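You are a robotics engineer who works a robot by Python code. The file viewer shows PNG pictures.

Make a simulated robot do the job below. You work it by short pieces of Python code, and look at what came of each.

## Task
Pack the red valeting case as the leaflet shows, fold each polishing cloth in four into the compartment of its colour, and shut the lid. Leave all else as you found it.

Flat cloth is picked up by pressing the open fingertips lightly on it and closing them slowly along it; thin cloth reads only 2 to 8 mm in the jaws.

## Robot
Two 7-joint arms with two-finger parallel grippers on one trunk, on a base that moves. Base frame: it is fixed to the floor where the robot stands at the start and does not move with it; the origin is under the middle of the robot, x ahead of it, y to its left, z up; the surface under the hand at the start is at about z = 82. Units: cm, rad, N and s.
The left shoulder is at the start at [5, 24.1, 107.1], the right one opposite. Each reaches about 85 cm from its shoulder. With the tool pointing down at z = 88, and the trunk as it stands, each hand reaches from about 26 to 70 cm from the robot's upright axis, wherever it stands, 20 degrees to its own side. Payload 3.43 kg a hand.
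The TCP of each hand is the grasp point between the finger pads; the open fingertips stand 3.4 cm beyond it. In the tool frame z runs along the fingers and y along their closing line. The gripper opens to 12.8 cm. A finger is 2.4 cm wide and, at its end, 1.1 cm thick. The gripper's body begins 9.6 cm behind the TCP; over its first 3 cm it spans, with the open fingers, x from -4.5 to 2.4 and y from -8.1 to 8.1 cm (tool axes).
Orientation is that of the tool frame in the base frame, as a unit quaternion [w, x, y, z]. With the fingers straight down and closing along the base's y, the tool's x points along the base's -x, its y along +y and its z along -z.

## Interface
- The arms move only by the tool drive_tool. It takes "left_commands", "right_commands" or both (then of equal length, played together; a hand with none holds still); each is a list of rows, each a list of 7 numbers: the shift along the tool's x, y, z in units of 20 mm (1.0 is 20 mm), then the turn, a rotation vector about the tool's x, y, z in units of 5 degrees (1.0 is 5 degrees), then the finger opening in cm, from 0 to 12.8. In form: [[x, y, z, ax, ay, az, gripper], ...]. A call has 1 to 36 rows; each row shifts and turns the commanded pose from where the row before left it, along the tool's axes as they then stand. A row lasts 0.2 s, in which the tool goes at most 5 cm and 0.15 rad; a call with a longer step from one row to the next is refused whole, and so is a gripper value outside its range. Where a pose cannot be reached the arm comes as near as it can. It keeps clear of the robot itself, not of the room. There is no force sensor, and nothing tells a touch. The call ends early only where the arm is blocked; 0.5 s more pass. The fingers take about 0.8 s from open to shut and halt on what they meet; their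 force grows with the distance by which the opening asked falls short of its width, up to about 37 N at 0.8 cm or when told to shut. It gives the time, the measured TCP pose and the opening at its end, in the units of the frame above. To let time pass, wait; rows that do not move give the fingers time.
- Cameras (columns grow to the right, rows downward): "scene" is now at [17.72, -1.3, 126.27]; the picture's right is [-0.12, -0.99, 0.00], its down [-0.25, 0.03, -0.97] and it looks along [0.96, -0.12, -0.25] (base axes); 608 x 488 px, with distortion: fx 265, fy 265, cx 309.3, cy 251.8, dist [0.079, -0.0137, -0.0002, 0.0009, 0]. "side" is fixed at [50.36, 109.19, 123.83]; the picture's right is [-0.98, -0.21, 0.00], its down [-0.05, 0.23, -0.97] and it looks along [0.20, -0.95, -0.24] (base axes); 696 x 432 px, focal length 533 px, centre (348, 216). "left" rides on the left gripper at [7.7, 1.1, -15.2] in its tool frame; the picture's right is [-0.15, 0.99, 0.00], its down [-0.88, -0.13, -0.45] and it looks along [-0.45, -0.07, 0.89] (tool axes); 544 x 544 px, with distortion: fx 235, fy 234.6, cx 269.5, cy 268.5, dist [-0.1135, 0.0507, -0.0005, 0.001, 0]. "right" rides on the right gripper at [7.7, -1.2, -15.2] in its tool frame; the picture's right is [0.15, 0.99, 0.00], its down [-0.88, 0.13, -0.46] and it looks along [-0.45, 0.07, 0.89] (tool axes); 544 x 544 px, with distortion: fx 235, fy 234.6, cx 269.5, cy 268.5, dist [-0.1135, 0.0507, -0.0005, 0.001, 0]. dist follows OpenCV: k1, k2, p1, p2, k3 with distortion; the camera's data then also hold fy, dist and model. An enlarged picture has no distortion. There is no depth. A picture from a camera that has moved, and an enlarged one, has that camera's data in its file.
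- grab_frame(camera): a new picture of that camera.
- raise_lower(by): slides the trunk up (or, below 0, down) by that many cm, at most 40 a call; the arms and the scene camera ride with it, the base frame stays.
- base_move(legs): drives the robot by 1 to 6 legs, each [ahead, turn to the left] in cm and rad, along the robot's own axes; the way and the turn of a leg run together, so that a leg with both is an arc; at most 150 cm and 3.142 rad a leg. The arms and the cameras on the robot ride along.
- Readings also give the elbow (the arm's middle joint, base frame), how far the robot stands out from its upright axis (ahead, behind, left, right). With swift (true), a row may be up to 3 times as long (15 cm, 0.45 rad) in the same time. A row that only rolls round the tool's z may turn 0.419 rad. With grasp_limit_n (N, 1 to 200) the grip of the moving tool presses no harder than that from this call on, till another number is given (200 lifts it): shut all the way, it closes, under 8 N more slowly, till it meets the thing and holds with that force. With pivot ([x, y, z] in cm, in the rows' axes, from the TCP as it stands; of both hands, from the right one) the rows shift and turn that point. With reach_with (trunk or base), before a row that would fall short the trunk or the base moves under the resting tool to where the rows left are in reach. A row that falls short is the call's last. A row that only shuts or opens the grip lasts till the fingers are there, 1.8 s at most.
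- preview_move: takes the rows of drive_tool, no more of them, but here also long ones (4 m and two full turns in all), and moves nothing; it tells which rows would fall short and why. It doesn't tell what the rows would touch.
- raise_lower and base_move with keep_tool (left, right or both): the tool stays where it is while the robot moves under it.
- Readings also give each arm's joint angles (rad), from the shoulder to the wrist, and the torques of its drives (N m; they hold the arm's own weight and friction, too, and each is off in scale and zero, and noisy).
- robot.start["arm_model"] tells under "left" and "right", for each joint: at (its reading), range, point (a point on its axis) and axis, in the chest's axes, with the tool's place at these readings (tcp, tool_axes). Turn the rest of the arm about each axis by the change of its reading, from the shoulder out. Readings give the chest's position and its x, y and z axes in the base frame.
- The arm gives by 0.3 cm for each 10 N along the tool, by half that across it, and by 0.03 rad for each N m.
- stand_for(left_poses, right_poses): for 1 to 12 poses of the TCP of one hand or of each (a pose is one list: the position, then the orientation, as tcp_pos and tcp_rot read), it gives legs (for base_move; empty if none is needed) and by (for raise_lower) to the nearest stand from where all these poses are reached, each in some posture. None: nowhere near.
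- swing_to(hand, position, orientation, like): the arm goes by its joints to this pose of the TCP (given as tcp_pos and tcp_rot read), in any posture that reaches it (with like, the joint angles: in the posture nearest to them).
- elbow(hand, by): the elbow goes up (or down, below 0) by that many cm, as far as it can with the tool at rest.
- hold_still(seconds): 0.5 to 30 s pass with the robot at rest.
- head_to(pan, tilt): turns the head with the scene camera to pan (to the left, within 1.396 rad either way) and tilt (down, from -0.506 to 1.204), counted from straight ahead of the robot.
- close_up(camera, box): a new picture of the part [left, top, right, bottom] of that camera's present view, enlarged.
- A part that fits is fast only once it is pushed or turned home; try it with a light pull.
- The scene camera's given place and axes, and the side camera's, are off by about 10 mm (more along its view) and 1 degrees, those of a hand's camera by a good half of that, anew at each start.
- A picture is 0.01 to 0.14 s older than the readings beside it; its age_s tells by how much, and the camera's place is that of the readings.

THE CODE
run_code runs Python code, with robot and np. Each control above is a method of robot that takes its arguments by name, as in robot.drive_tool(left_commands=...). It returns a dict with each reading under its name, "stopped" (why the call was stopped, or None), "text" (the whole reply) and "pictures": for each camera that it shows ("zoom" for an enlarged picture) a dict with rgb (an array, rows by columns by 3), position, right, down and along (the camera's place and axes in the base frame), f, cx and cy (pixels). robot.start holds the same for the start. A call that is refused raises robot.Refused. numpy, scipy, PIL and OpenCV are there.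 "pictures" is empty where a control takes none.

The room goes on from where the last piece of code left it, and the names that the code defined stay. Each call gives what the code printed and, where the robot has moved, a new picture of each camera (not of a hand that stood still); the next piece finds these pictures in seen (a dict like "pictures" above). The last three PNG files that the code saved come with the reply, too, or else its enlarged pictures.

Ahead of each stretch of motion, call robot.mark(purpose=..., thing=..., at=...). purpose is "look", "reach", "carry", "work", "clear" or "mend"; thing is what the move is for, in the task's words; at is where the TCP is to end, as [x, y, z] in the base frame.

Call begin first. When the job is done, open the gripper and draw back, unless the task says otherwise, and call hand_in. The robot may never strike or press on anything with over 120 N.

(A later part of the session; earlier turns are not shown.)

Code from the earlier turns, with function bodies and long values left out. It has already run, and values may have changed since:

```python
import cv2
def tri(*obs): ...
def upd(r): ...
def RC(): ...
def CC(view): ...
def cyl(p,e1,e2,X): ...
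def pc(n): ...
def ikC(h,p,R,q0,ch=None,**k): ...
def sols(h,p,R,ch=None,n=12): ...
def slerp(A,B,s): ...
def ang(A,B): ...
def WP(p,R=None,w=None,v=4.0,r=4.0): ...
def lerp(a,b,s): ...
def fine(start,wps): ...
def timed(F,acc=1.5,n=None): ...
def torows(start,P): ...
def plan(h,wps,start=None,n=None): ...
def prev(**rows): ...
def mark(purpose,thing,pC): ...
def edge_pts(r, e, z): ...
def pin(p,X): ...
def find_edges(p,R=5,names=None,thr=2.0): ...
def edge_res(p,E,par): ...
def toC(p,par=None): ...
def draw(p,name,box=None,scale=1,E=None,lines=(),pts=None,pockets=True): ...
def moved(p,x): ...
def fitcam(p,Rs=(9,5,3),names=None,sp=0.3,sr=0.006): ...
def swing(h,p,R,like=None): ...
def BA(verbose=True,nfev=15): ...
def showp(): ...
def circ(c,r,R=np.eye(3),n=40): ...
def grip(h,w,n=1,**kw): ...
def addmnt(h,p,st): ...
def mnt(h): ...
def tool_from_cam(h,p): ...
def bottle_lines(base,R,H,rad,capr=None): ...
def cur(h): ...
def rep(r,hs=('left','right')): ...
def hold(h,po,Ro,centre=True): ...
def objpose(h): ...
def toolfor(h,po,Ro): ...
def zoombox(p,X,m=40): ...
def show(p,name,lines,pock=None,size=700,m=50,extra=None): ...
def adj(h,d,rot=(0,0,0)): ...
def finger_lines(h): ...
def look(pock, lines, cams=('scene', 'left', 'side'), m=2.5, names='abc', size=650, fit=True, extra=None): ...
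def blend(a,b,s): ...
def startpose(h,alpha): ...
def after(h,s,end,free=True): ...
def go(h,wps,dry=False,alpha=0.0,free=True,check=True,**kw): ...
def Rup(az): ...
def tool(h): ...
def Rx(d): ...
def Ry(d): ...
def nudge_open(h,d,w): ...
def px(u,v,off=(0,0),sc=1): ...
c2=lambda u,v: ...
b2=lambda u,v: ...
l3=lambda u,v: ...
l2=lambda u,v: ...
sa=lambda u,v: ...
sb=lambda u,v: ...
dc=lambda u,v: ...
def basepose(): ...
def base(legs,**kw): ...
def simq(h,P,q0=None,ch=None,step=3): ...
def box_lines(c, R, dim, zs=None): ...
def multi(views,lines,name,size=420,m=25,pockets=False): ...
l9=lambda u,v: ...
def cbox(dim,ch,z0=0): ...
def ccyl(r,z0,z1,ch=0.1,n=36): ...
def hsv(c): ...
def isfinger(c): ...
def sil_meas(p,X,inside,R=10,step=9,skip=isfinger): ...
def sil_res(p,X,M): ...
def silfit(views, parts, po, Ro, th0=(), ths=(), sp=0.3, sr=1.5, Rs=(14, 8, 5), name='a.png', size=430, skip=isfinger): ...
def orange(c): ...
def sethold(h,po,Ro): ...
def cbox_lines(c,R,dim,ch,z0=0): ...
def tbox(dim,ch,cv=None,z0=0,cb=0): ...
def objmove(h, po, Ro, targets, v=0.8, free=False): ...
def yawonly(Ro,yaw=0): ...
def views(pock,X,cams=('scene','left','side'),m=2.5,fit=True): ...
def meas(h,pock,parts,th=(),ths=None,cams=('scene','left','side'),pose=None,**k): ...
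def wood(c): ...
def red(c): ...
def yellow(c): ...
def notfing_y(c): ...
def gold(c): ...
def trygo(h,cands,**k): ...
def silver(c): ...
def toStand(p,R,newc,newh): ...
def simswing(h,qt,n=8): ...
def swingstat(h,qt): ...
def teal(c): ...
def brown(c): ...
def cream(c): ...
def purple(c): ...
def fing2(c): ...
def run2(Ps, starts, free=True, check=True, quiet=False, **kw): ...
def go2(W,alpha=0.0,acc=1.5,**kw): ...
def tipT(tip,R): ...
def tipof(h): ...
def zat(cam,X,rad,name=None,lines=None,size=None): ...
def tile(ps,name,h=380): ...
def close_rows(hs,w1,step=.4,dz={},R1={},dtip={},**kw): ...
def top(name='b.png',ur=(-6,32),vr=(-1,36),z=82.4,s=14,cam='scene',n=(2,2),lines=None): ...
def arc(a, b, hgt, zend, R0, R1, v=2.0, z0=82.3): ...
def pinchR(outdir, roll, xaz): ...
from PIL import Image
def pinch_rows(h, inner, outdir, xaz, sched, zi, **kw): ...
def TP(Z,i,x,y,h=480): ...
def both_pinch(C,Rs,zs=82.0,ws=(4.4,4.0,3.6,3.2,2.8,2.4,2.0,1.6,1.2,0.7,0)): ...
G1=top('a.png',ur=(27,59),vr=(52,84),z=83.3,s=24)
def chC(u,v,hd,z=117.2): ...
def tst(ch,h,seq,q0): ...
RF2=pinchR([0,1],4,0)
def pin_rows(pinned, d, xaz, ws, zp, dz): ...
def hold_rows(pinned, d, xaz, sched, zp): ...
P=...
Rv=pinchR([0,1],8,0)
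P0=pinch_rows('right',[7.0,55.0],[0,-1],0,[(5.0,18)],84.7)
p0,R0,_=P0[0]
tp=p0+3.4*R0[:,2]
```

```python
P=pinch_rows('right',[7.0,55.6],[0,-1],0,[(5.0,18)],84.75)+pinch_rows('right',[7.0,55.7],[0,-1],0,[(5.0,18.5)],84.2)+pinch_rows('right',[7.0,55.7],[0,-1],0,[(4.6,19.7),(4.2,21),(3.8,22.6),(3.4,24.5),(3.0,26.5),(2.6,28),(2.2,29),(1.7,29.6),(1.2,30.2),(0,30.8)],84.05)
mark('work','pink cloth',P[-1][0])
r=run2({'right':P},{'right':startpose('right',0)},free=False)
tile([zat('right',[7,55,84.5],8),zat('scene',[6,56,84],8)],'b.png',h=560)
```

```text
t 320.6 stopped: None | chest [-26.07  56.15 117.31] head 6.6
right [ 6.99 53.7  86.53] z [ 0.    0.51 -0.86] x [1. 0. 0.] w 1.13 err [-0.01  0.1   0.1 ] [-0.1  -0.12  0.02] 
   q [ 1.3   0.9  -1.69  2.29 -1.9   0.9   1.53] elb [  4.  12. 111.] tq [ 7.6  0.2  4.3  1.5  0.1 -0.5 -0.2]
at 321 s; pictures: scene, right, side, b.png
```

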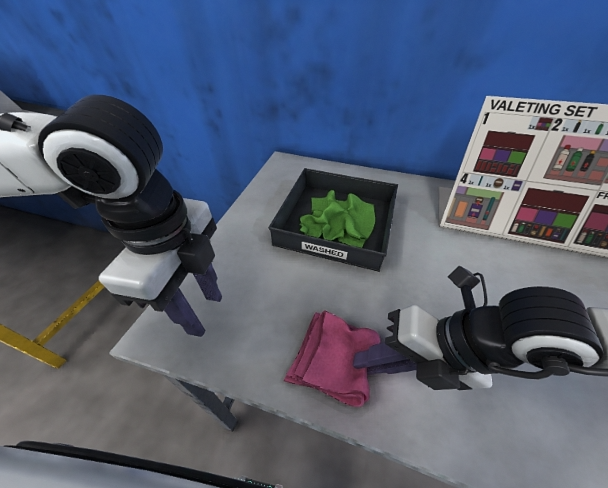

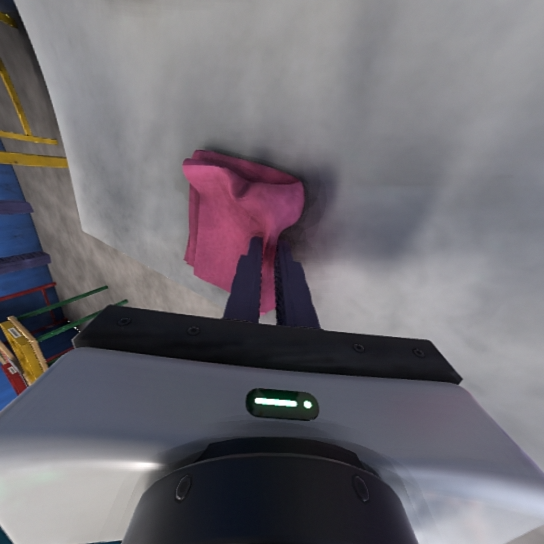

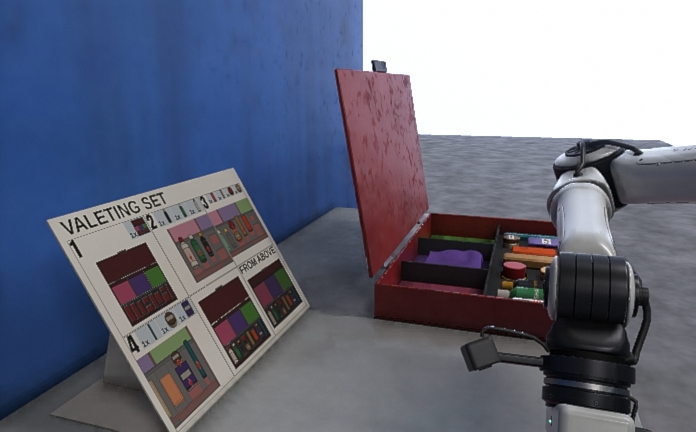

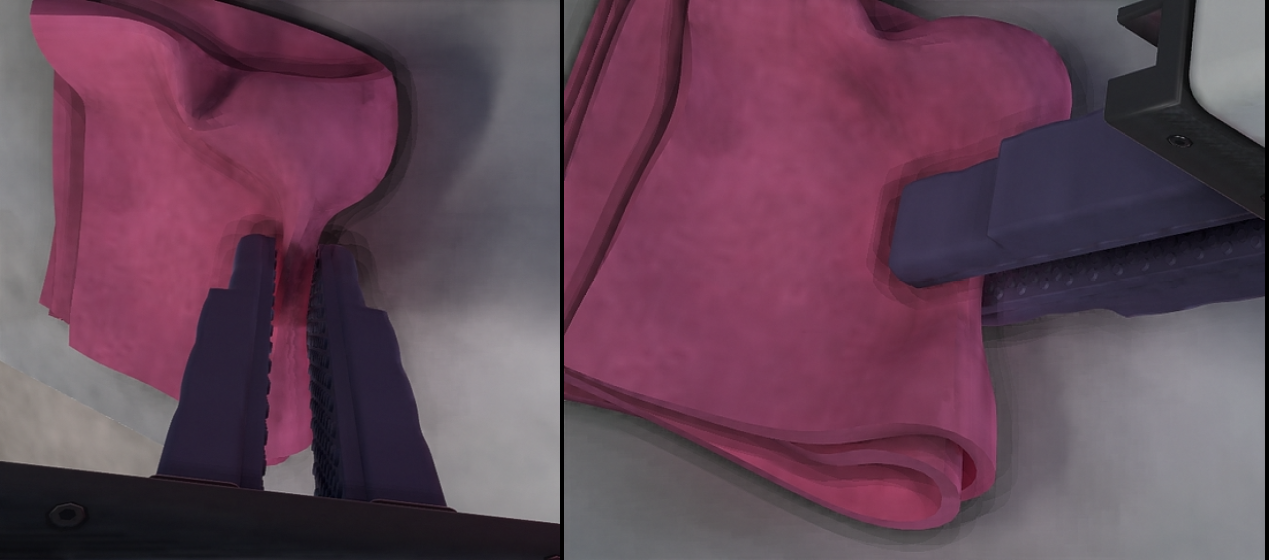

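```python
Ra=pinchR([0,-1],30,0);Rb=pinchR([-0.5,-0.87],25,-30);Rc=pinchR([-1,0],35,-90);Rb2=pinchR([-1,0],30,-90)
mark('carry','pink cloth',[21.5,-9.7,88.5])
w=[WP(tipT([7.8,55.6,91],Ra),Ra,v=2.2),WP(tipT([14,46,101],Rb),Rb,v=3,r=6),WP(tipT([27,14,104],Rb2),Rb2,v=3.5,r=8),WP(tipT([30.5,-9.2,103.5],Rc),Rc,v=2.5,r=3),WP(tipT([32,-9.7,100.5],Rc),Rc,v=1.5)]
go('right',w)
upd(robot.head_to(pan=-0.7,tilt=0.62))
t=tipof('right');print(t)
Z=[zat('right',t+[0,0,-8],13),zat('scene',t+[-3,0,-9],14),zat('side',t+[-3,0,-9],14)]
tile(Z,'b.png',h=500)
```

```text
t 327.2 stopped: None | chest [-26.11  56.12 117.4 ] head 6.5
right [ 30.13  -9.58 103.47] z [ 0.57  0.   -0.82] x [ 0. -1.  0.] w 0.87 err [0.08 0.12 0.18] [-0.13 -0.04  0.27] 
   q [ 1.57  1.49 -1.37  1.03 -1.45  1.17  1.18] elb [-10.   3. 118.] tq [ 6.8 -0.7  6.2  0.2  0.2 -0.7 -0. ]
[ 32.07  -9.59 100.7 ]
at 329 s; pictures: scene, right, side, b.png
```

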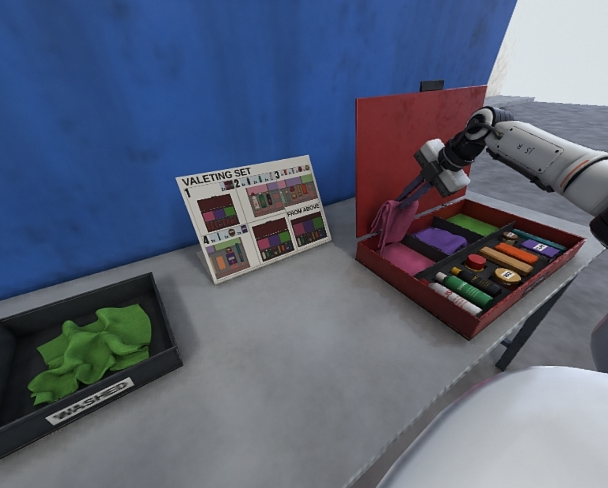

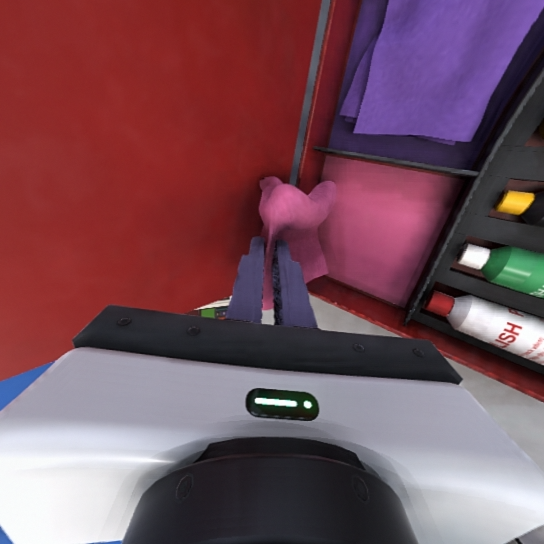

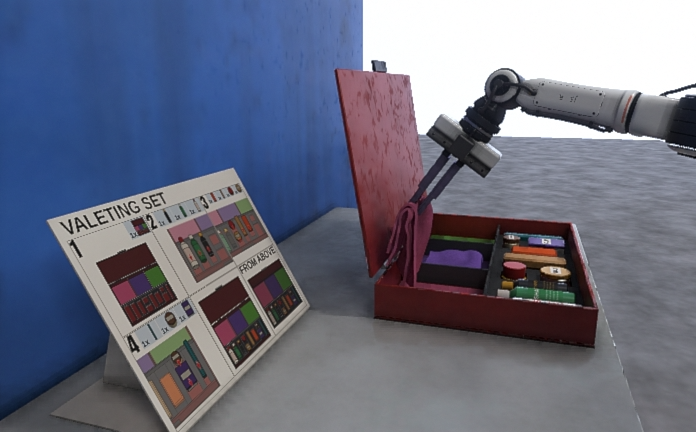

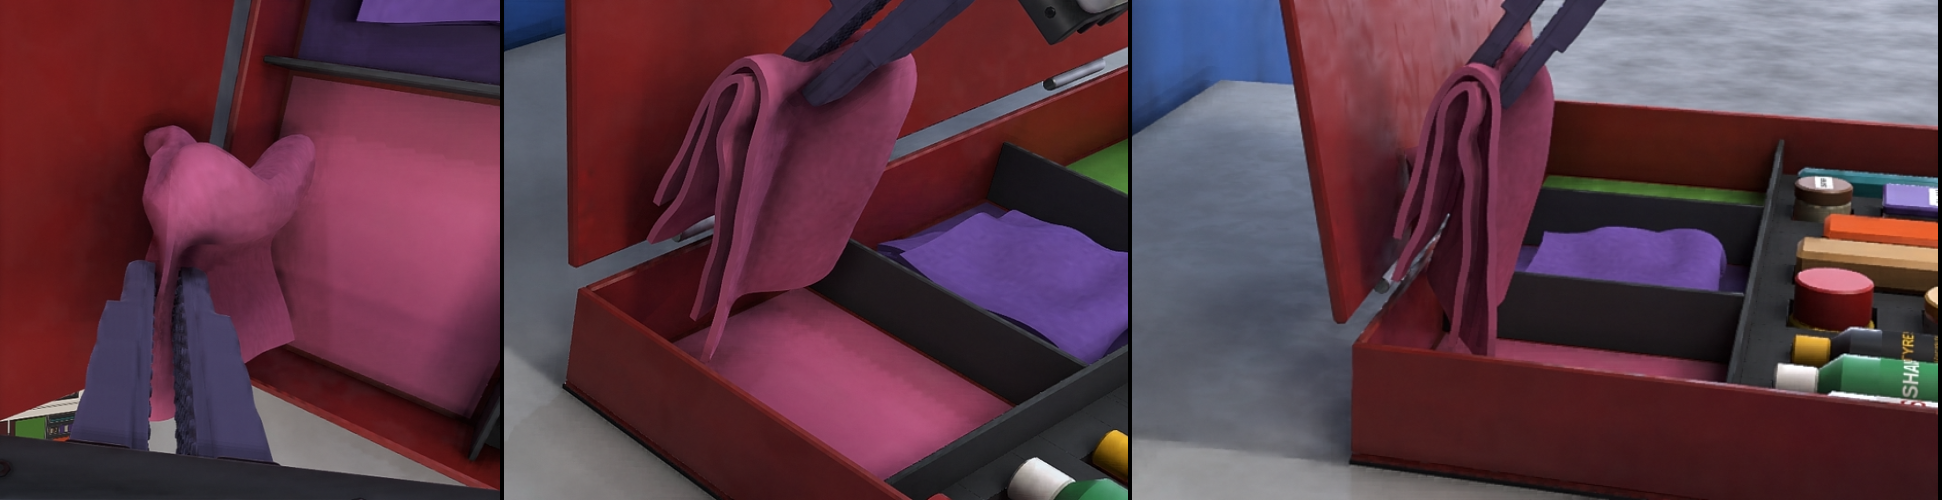

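```python
for nm,a,b in [('bottom',(0,293,342),(1,711,357)),('3rd',(2,1394,279),(1,650,241)),('top',(2,1398,238),(1,657,203)),('crease low',(0,305,140),(1,832,275))]:
    X,e=tri(TP(Z,*a,h=500),TP(Z,*b,h=500));print(nm,X,e,'rel',(X-t).round(1))
```

```text
bottom [29.86 -3.18 86.92] [0.04, 0.04] rel [ -2.2   6.4 -13.8]
3rd [35.44 -3.4  91.25] [0.02, 0.02] rel [ 3.4  6.2 -9.4]
top [35.27 -3.29 93.65] [0.05, 0.05] rel [ 3.2  6.3 -7.1]
crease low [ 32.29 -15.49  86.64] [0.3, 0.3] rel [  0.2  -5.9 -14.1]
at 329 s; pictures: none, as the robot has not moved
```

```python
Rd=pinchR([-1,0],28,-90);Re=pinchR([-1,0],18,-90)
w=[WP(tipT([32.5,-9.9,98.2],Rc),Rc,v=1.3,r=1),WP(tipT([33.6,-9.9,96.9],Rc),Rc,v=1.2,r=1.0),WP(tipT([28.3,-9.9,90.8],Rd),Rd,v=1.6,r=3),WP(tipT([22.9,-9.9,85.3],Re),Re,v=1.4)]
go('right',w)
t=tipof('right');print(t)
Z=[zat('right',[27,-9.7,84],11),zat('scene',[27,-9.7,85],10)]
tile(Z,'b.png',h=560)
p=top('a.png',ur=(15,39),vr=(-22,2),z=84.3,s=24,cam='right')
```

```text
t 332.2 stopped: None | chest [-26.11  56.14 117.41] head 6.6
right [ 21.86 -10.03  88.67] z [ 0.31  0.   -0.95] x [-0. -1. -0.] w 0.86 err [ 0.01 -0.13  0.13] [ 0.25 -0.06 -0.06] 
   q [ 1.28  1.55 -1.51  1.09 -1.34  1.07  1.17] elb [-13.   3. 117.] tq [ 4.3  3.9  4.7 -1.6 -0.  -0.1 -0.1]
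[ 22.91 -10.01  85.43]
at 332 s; pictures: scene, right, side, b.png, a.png
```

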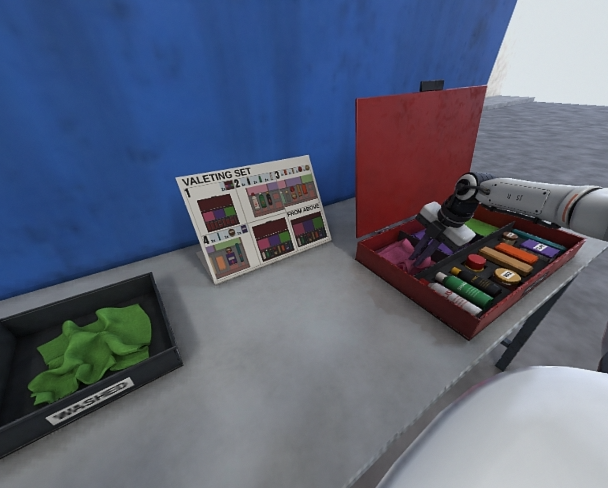

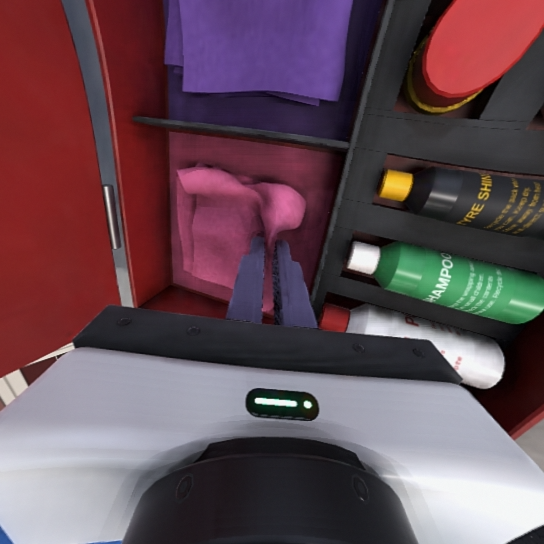

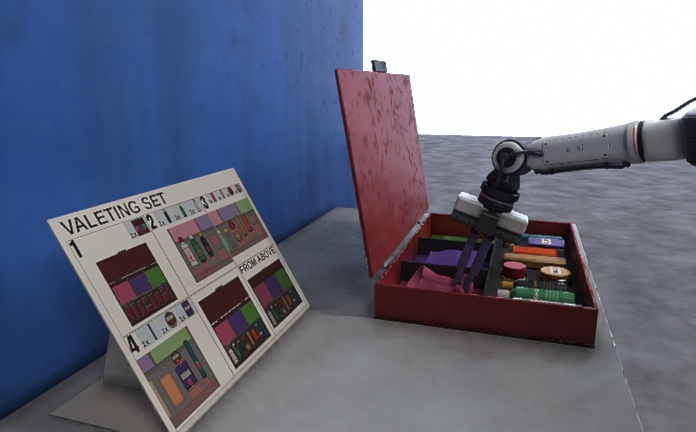

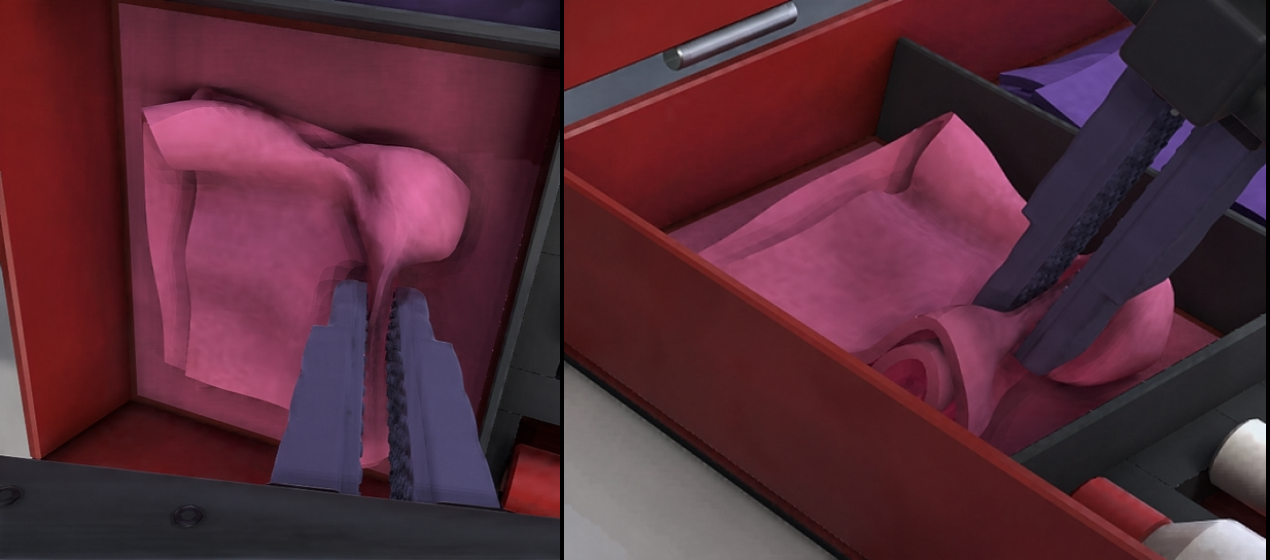

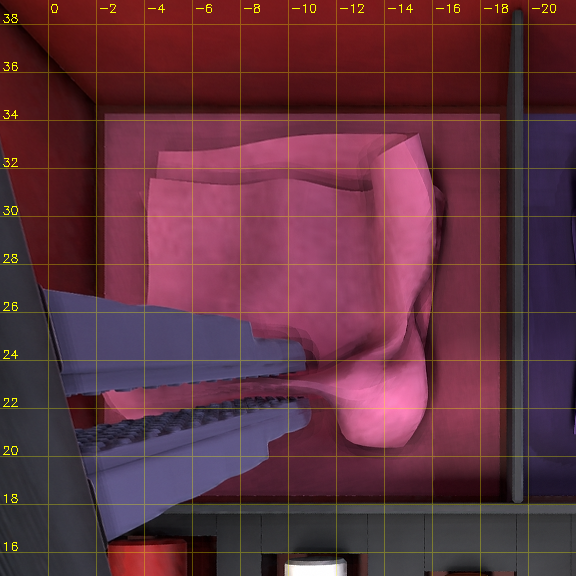

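```python
Rf=pinchR([-1,0],10,-90)
mark('clear','pink cloth',[21.5,-9,94])
go('right',[WP(tipT([21.7,-9.9,85.2],Rf),Rf,w=3.2,v=0.6,r=0.3),WP(tipT([21.9,-9.6,91],Rf),Rf,w=3.6,v=2)])
Z=[zat('right',[27,-9.7,84],11),zat('scene',[27,-9.7,85],10),zat('side',[27,-9.7,86],7)]
tile(Z,'b.png',h=500)
p=top('a.png',ur=(15,39),vr=(-22,2),z=84.0,s=24,cam='right')
```

```text
t 334.9 stopped: None | chest [-26.11  56.12 117.4 ] head 6.5
right [21.4  -9.68 94.23] z [ 0.17 -0.   -0.98] x [-0. -1.  0.] w 3.61 err [ 0.09 -0.08 -0.12] [-0.17  0.06 -0.1 ] 
   q [ 1.42  1.48 -1.4   1.01 -1.54  1.42  1.21] elb [-10.   3. 117.] tq [ 5.9  0.6  5.3 -0.7  0.  -0.3 -0.1]
at 335 s; pictures: scene, right, side, b.png, a.png
```

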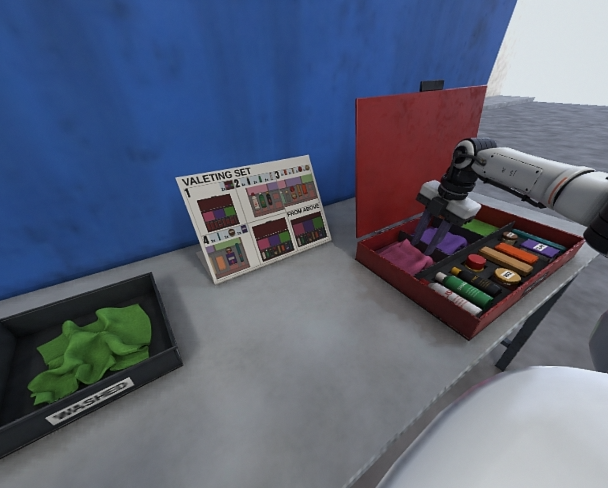

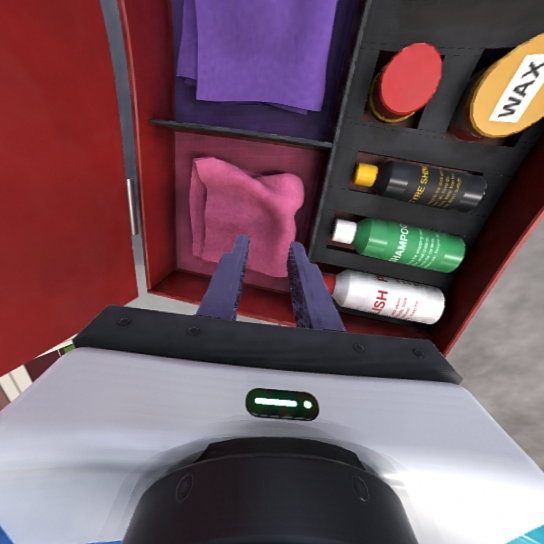

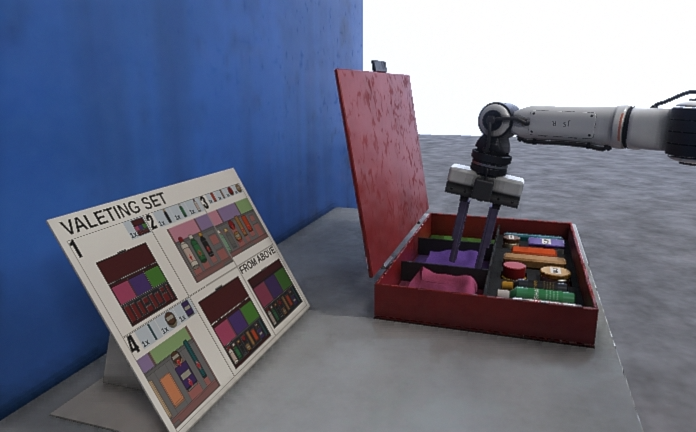

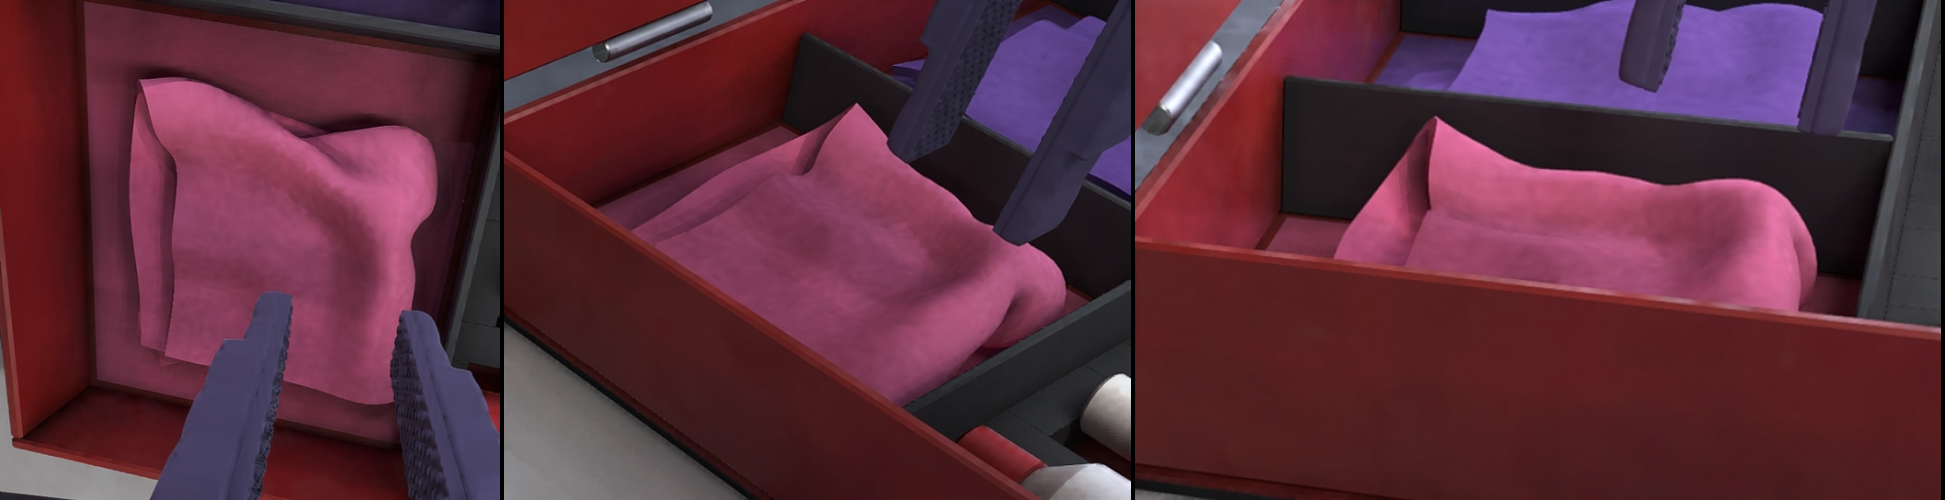

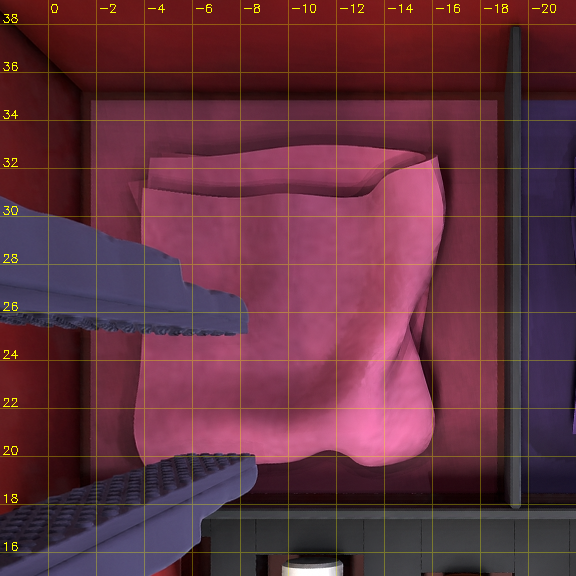

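```python
for nm,obs in [('peak',[(0,140,80),(1,857,103),(2,1436,117)]),('valley',[(0,175,160),(1,803,175),(2,1432,207)]),('bulge',[(0,405,160),(2,1745,181)])]:
    X,e=tri(*[TP(Z,*a,h=500) for a in obs]);print(nm,X,e)
Z2=[zat('right',[27,-28.7,84],11),zat('scene',[27,-28.7,85],10),zat('side',[27,-28.7,86],7)]
tile(Z2,'b.png',h=500)
```

```text
peak [ 31.05 -16.27  87.12] [0.11, 0.17, 0.08]
valley [ 30.56 -13.31  85.21] [0.24, 0.35, 0.26]
bulge [ 21.44 -15.09  86.61] [0.49, 0.49]
at 335 s; pictures: b.png
```

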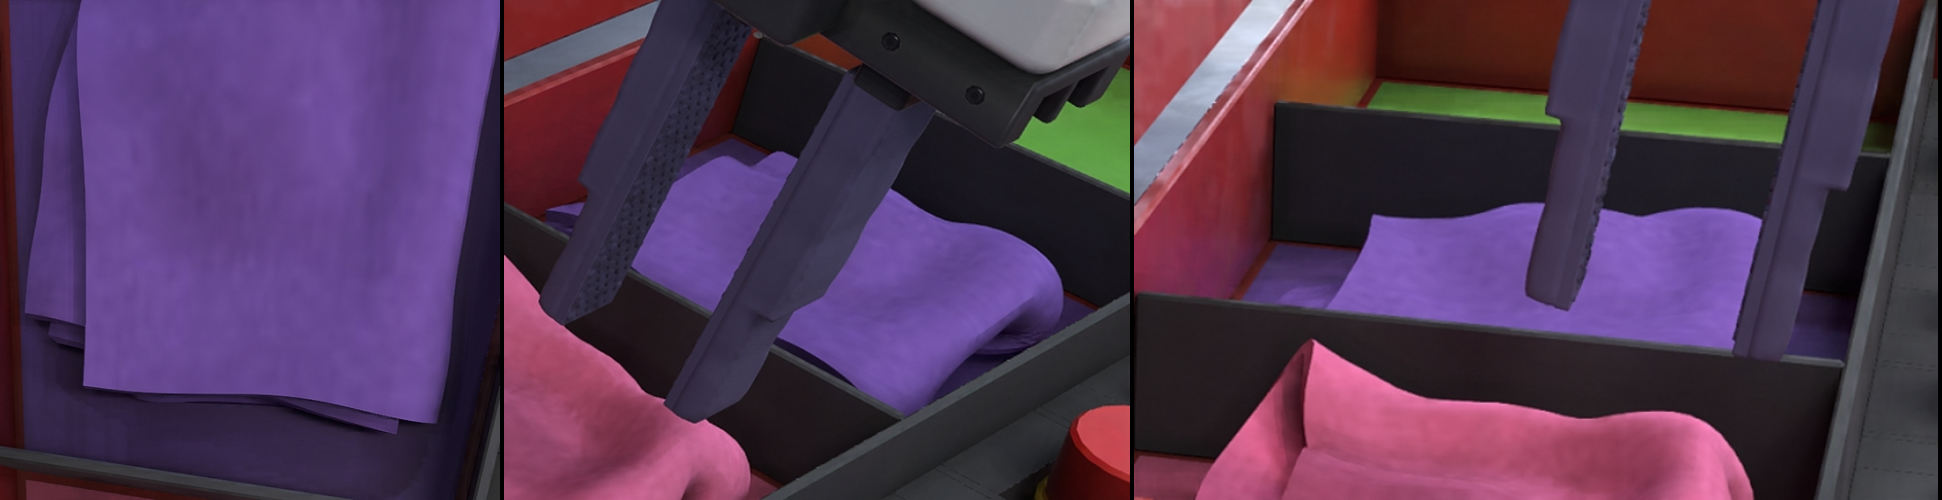

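```python
mark('look','green cloth',tool('right')[0])
upd(robot.head_to(pan=0.0,tilt=0.8))
G2=top('a.png',ur=(27,59),vr=(52,84),z=83.3,s=24)
draw(G2,'b.png',lines=[],pockets=False,scale=1.0)
G3=top('c.png',ur=(27,59),vr=(52,84),z=83.3,s=24,cam='left')
print(G2['rgb'].shape)
```

```text
(847, 1154, 3)
at 336 s; pictures: scene, side, a.png, b.png, c.png
```

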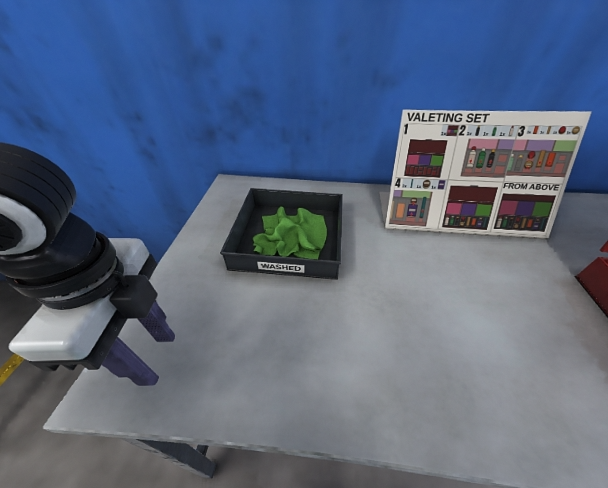

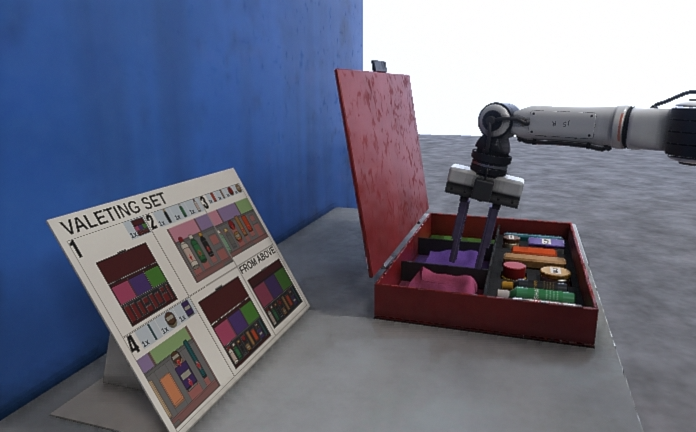

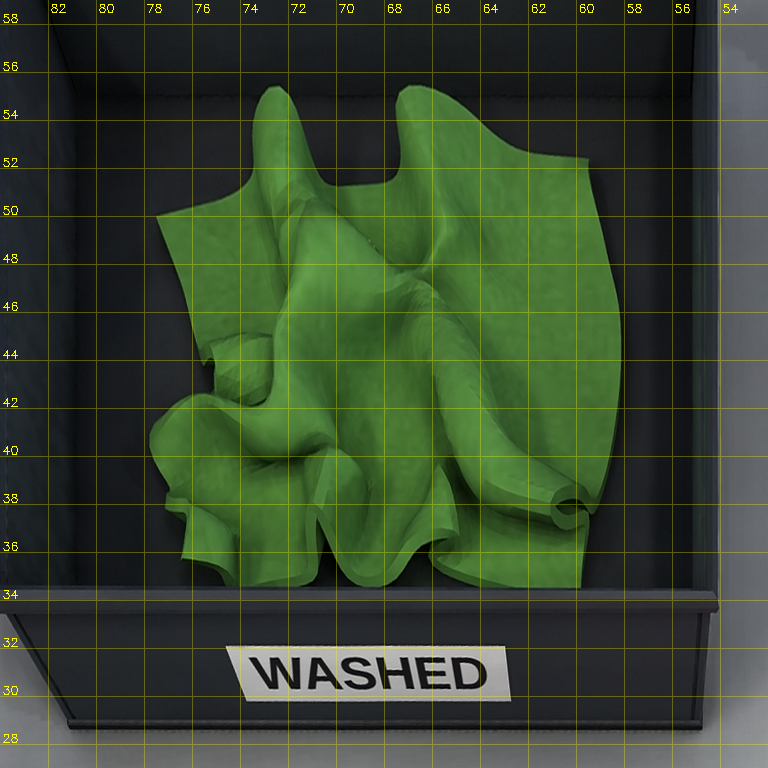

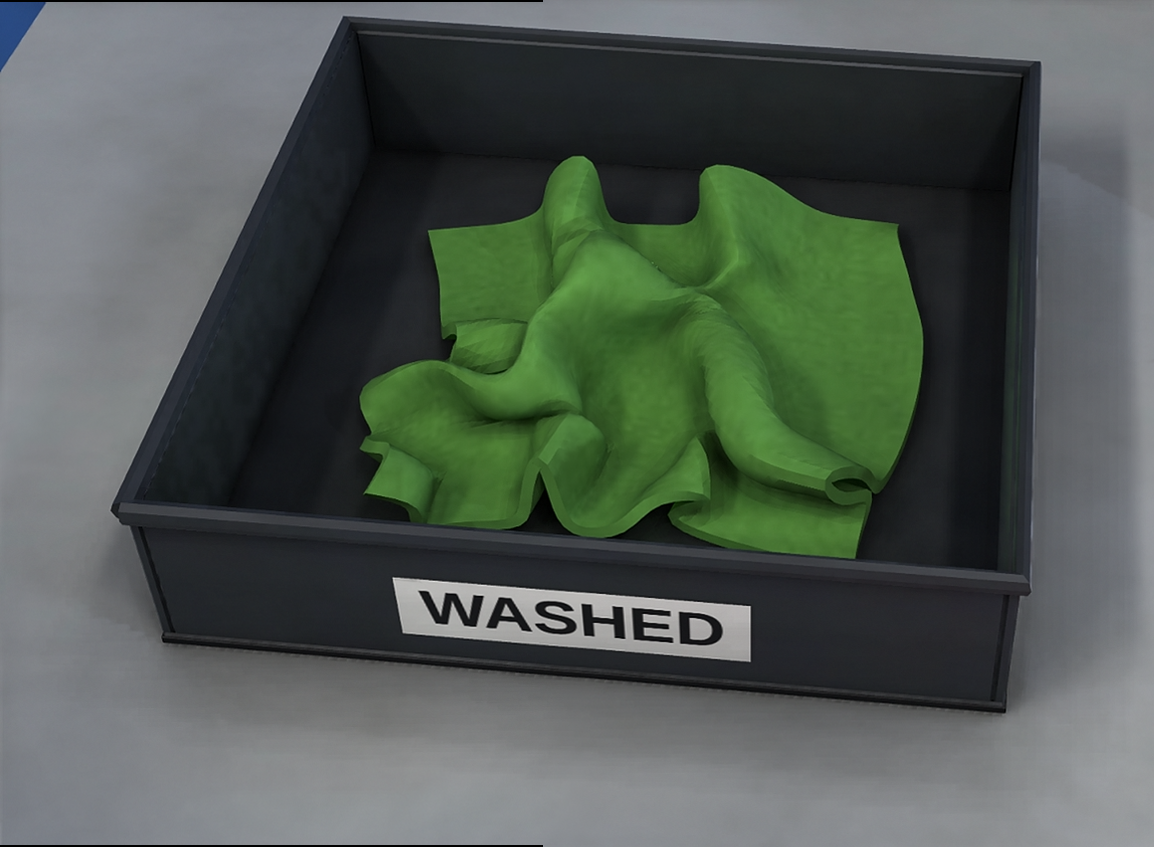

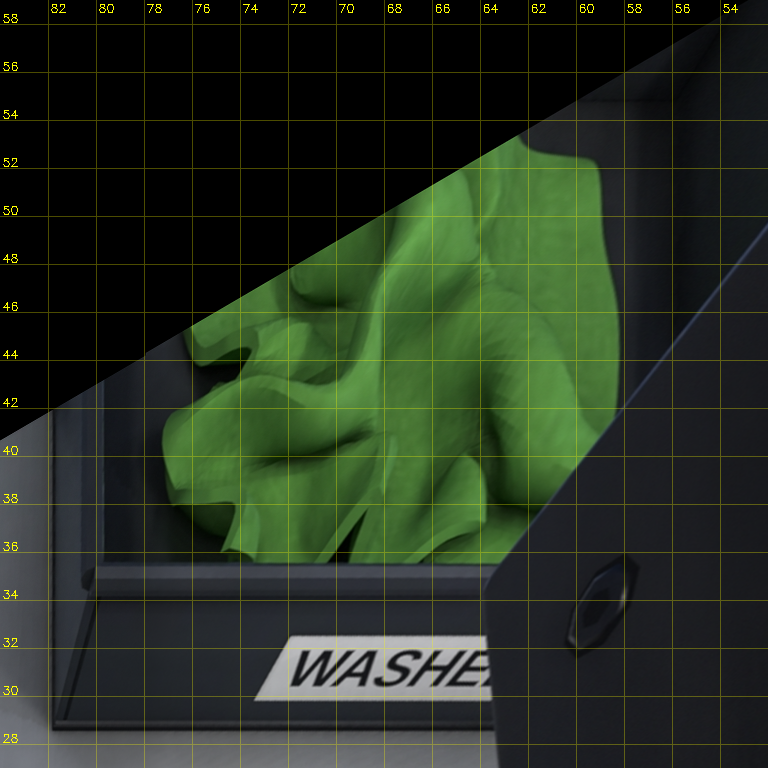

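```python
for nm,a,b in [('NL corner',(336,437),(366,493)),('L kink',(360,402),(362,447)),('loop',(720,457),(828,484)),('peak1',(486,425),(541,460)),('peak2',(627,466),(707,497)),('FL',(494,241),(429,231)),('FR',(901,262),(898,225)),('flap top',(777,477),(869,503)),('rim NL',(90,425),(113,508)),('rim NR',(826,540),(1029,582))]:
    X,e=tri((G1,a),(G2,b));print(nm,X,e)
RGr=Rx(5)@pinchR([-1,0],9,-90);RGl=Rx(-4)@pinchR([-1,0],7,90);print(RGr[:,2],RGl[:,2])
WR=[WP(tipT([22,-6,95],Rf),Rf,v=3.5,r=3),WP(tipT([25,25,96],RGr),RGr,w=3.6,v=4.5,r=8),WP(tipT([34.5,58,96],RGr),RGr,v=4,r=4),WP(tipT([35.3,61.5,91],RGr),RGr,v=2)]
WL=[WP(tipT([31,77.5,96],RGl),RGl,v=4,r=4),WP(tipT([34.5,76,91],RGl),RGl,w=3.6,v=2)]
go2({'right':WR,'left':WL},check='only')
```

```text
NL corner [33.87 75.63 85.3 ] [0.03, 0.03]
L kink [37.12 76.72 84.2 ] [0.08, 0.08]
loop [35.36 60.82 85.78] [0.01, 0.01]
peak1 [35.52 70.22 85.62] [0.07, 0.07]
peak2 [35.5  64.79 84.57] [0.05, 0.05]
FL [50.5  77.62 82.84] [0.0, 0.0]
FR [53.04 59.5  82.73] [0.02, 0.02]
flap top [36.92 59.51 83.62] [0.09, 0.09]
rim NL [29.72 81.94 88.1 ] [0.0, 0.0]
rim NR [29.65 54.5  88.02] [0.06, 0.06]
[ 0.16  0.09 -0.98] [ 0.12 -0.07 -0.99]
21 rows ok
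at 336 s; pictures: scene, side
```

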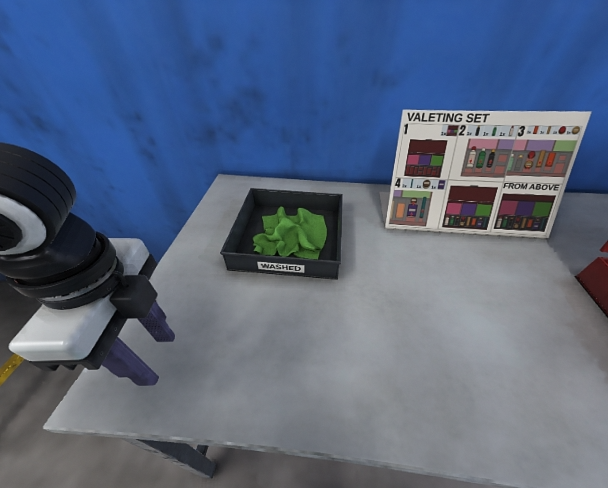

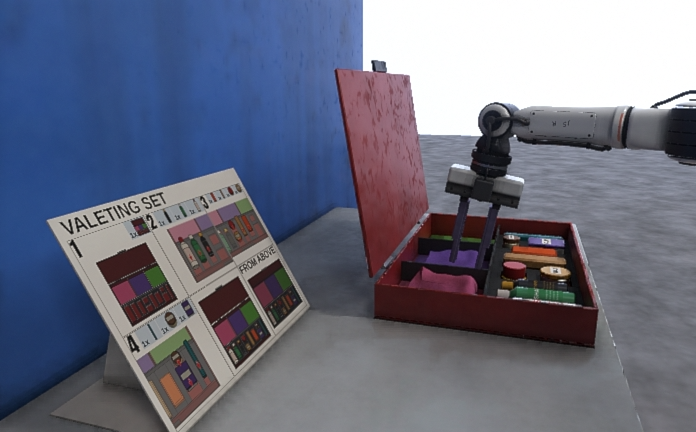

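```python
mark('reach','green cloth',[35,61.5,86.5])
go2({'right':WR,'left':WL})
HR=top('a.png',ur=(29,43),vr=(55,69),z=83.0,s=44,cam='right',n=(1,1))
HL=top('b.png',ur=(29,43),vr=(68,82),z=83.8,s=44,cam='left',n=(1,1))
```

```text
t 341.4 stopped: None | chest [-26.12  56.17 117.57] head 6.5
right [34.8  61.21 94.32] z [ 0.16  0.08 -0.98] x [-0.   -1.   -0.08] w 3.61 err [ 0.03  0.   -0.03] [-0.15 -0.13 -0.01] 
   q [ 1.53  0.09 -1.5   0.95 -1.73  1.45  2.56] elb [ 13.  36. 117.] tq [16.  -1.2  5.   0.1 -0.2 -0.2 -0.1]
left [34.01 76.3  94.21] z [ 0.13 -0.07 -0.99] x [-0.    1.   -0.07] w 3.58 err [-0.07  0.06 -0.16] [-0.12 -0.27  0.15] 
   q [ 1.5   0.34 -1.44  1.04  1.45 -1.49 -0.99] elb [  5.  92. 116.] tq [22.4 -0.5  6.   0.2 -0.1  0.2  0. ]
at 341 s; pictures: scene, right, left, side, a.png, b.png
```

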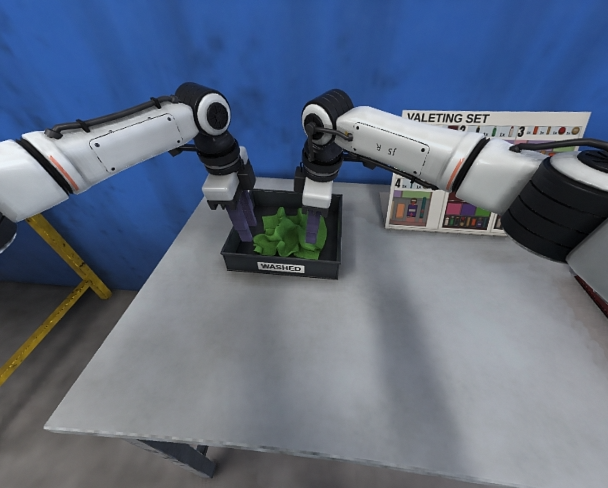

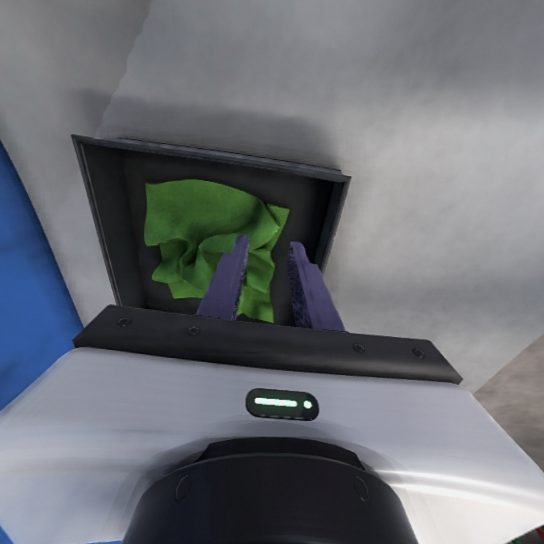

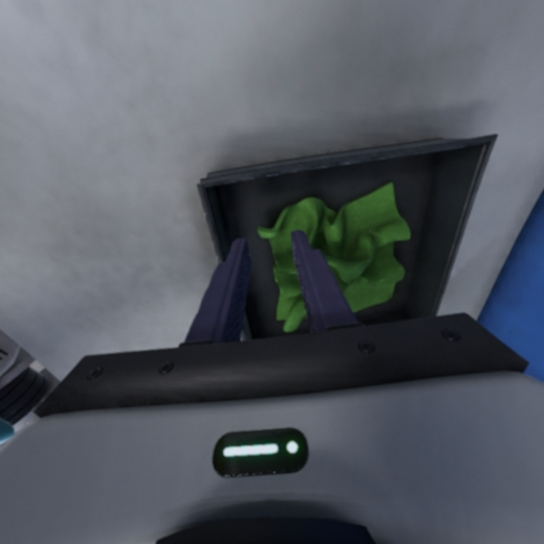

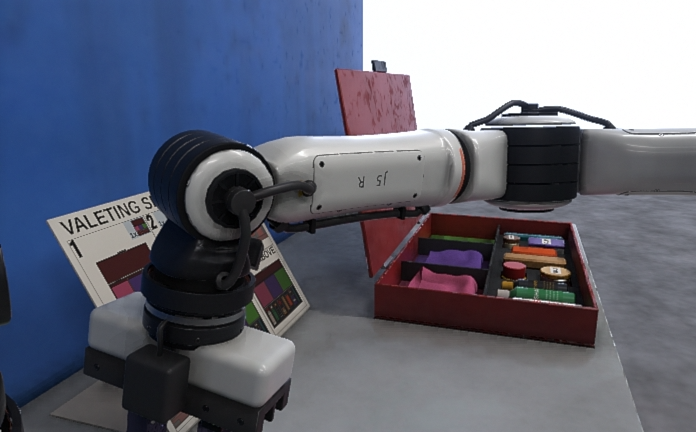

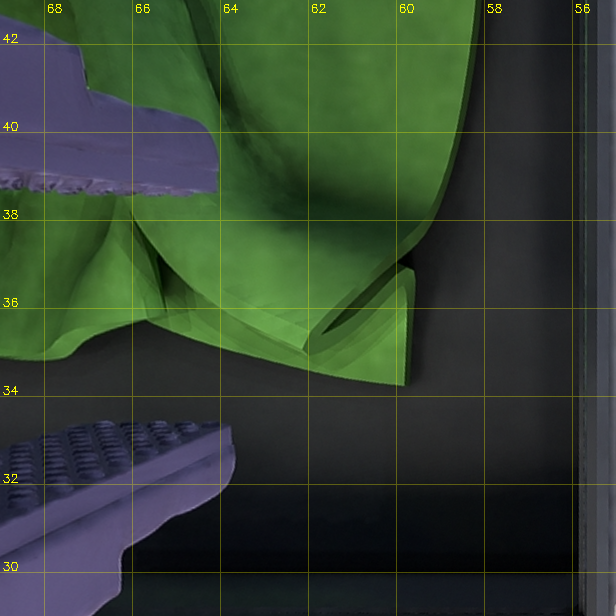

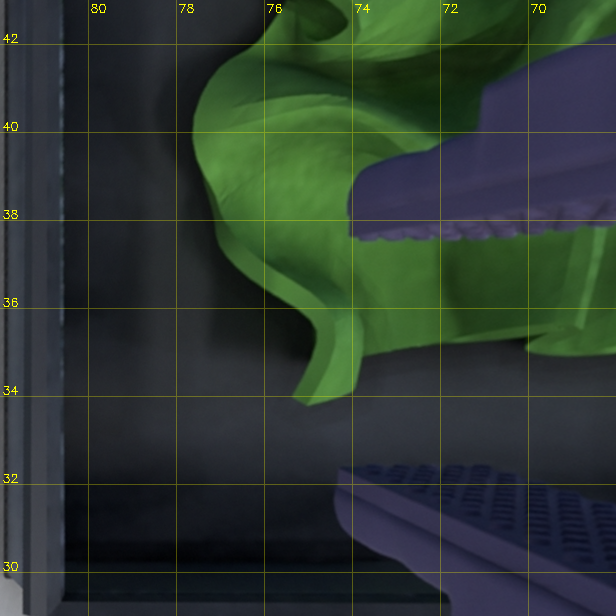

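```python
ZR=zat('right',[36,61.5,84],5);ZL=zat('left',[36,75,84],5)
Image.fromarray(np.hstack([cv2.resize(ZR['rgb'],None,fx=1.5,fy=1.5,interpolation=cv2.INTER_CUBIC),cv2.resize(ZL['rgb'],None,fx=1.5,fy=1.5,interpolation=cv2.INTER_CUBIC)])).save('a.png')
def crop(p,box,sc):
    x0,y0,x1,y1=box;return cv2.resize(p['rgb'][y0:y1,x0:x1],None,fx=sc,fy=sc,interpolation=cv2.INTER_CUBIC)
Image.fromarray(np.hstack([crop(G2,(330,340,570,560),3),crop(G2,(660,360,900,580),3)])).save('b.png')
Image.fromarray(np.hstack([crop(G1,(310,300,550,520),3),crop(G1,(590,340,830,560),3)])).save('c.png')
```

```text
at 341 s; pictures: a.png, b.png, c.png
```

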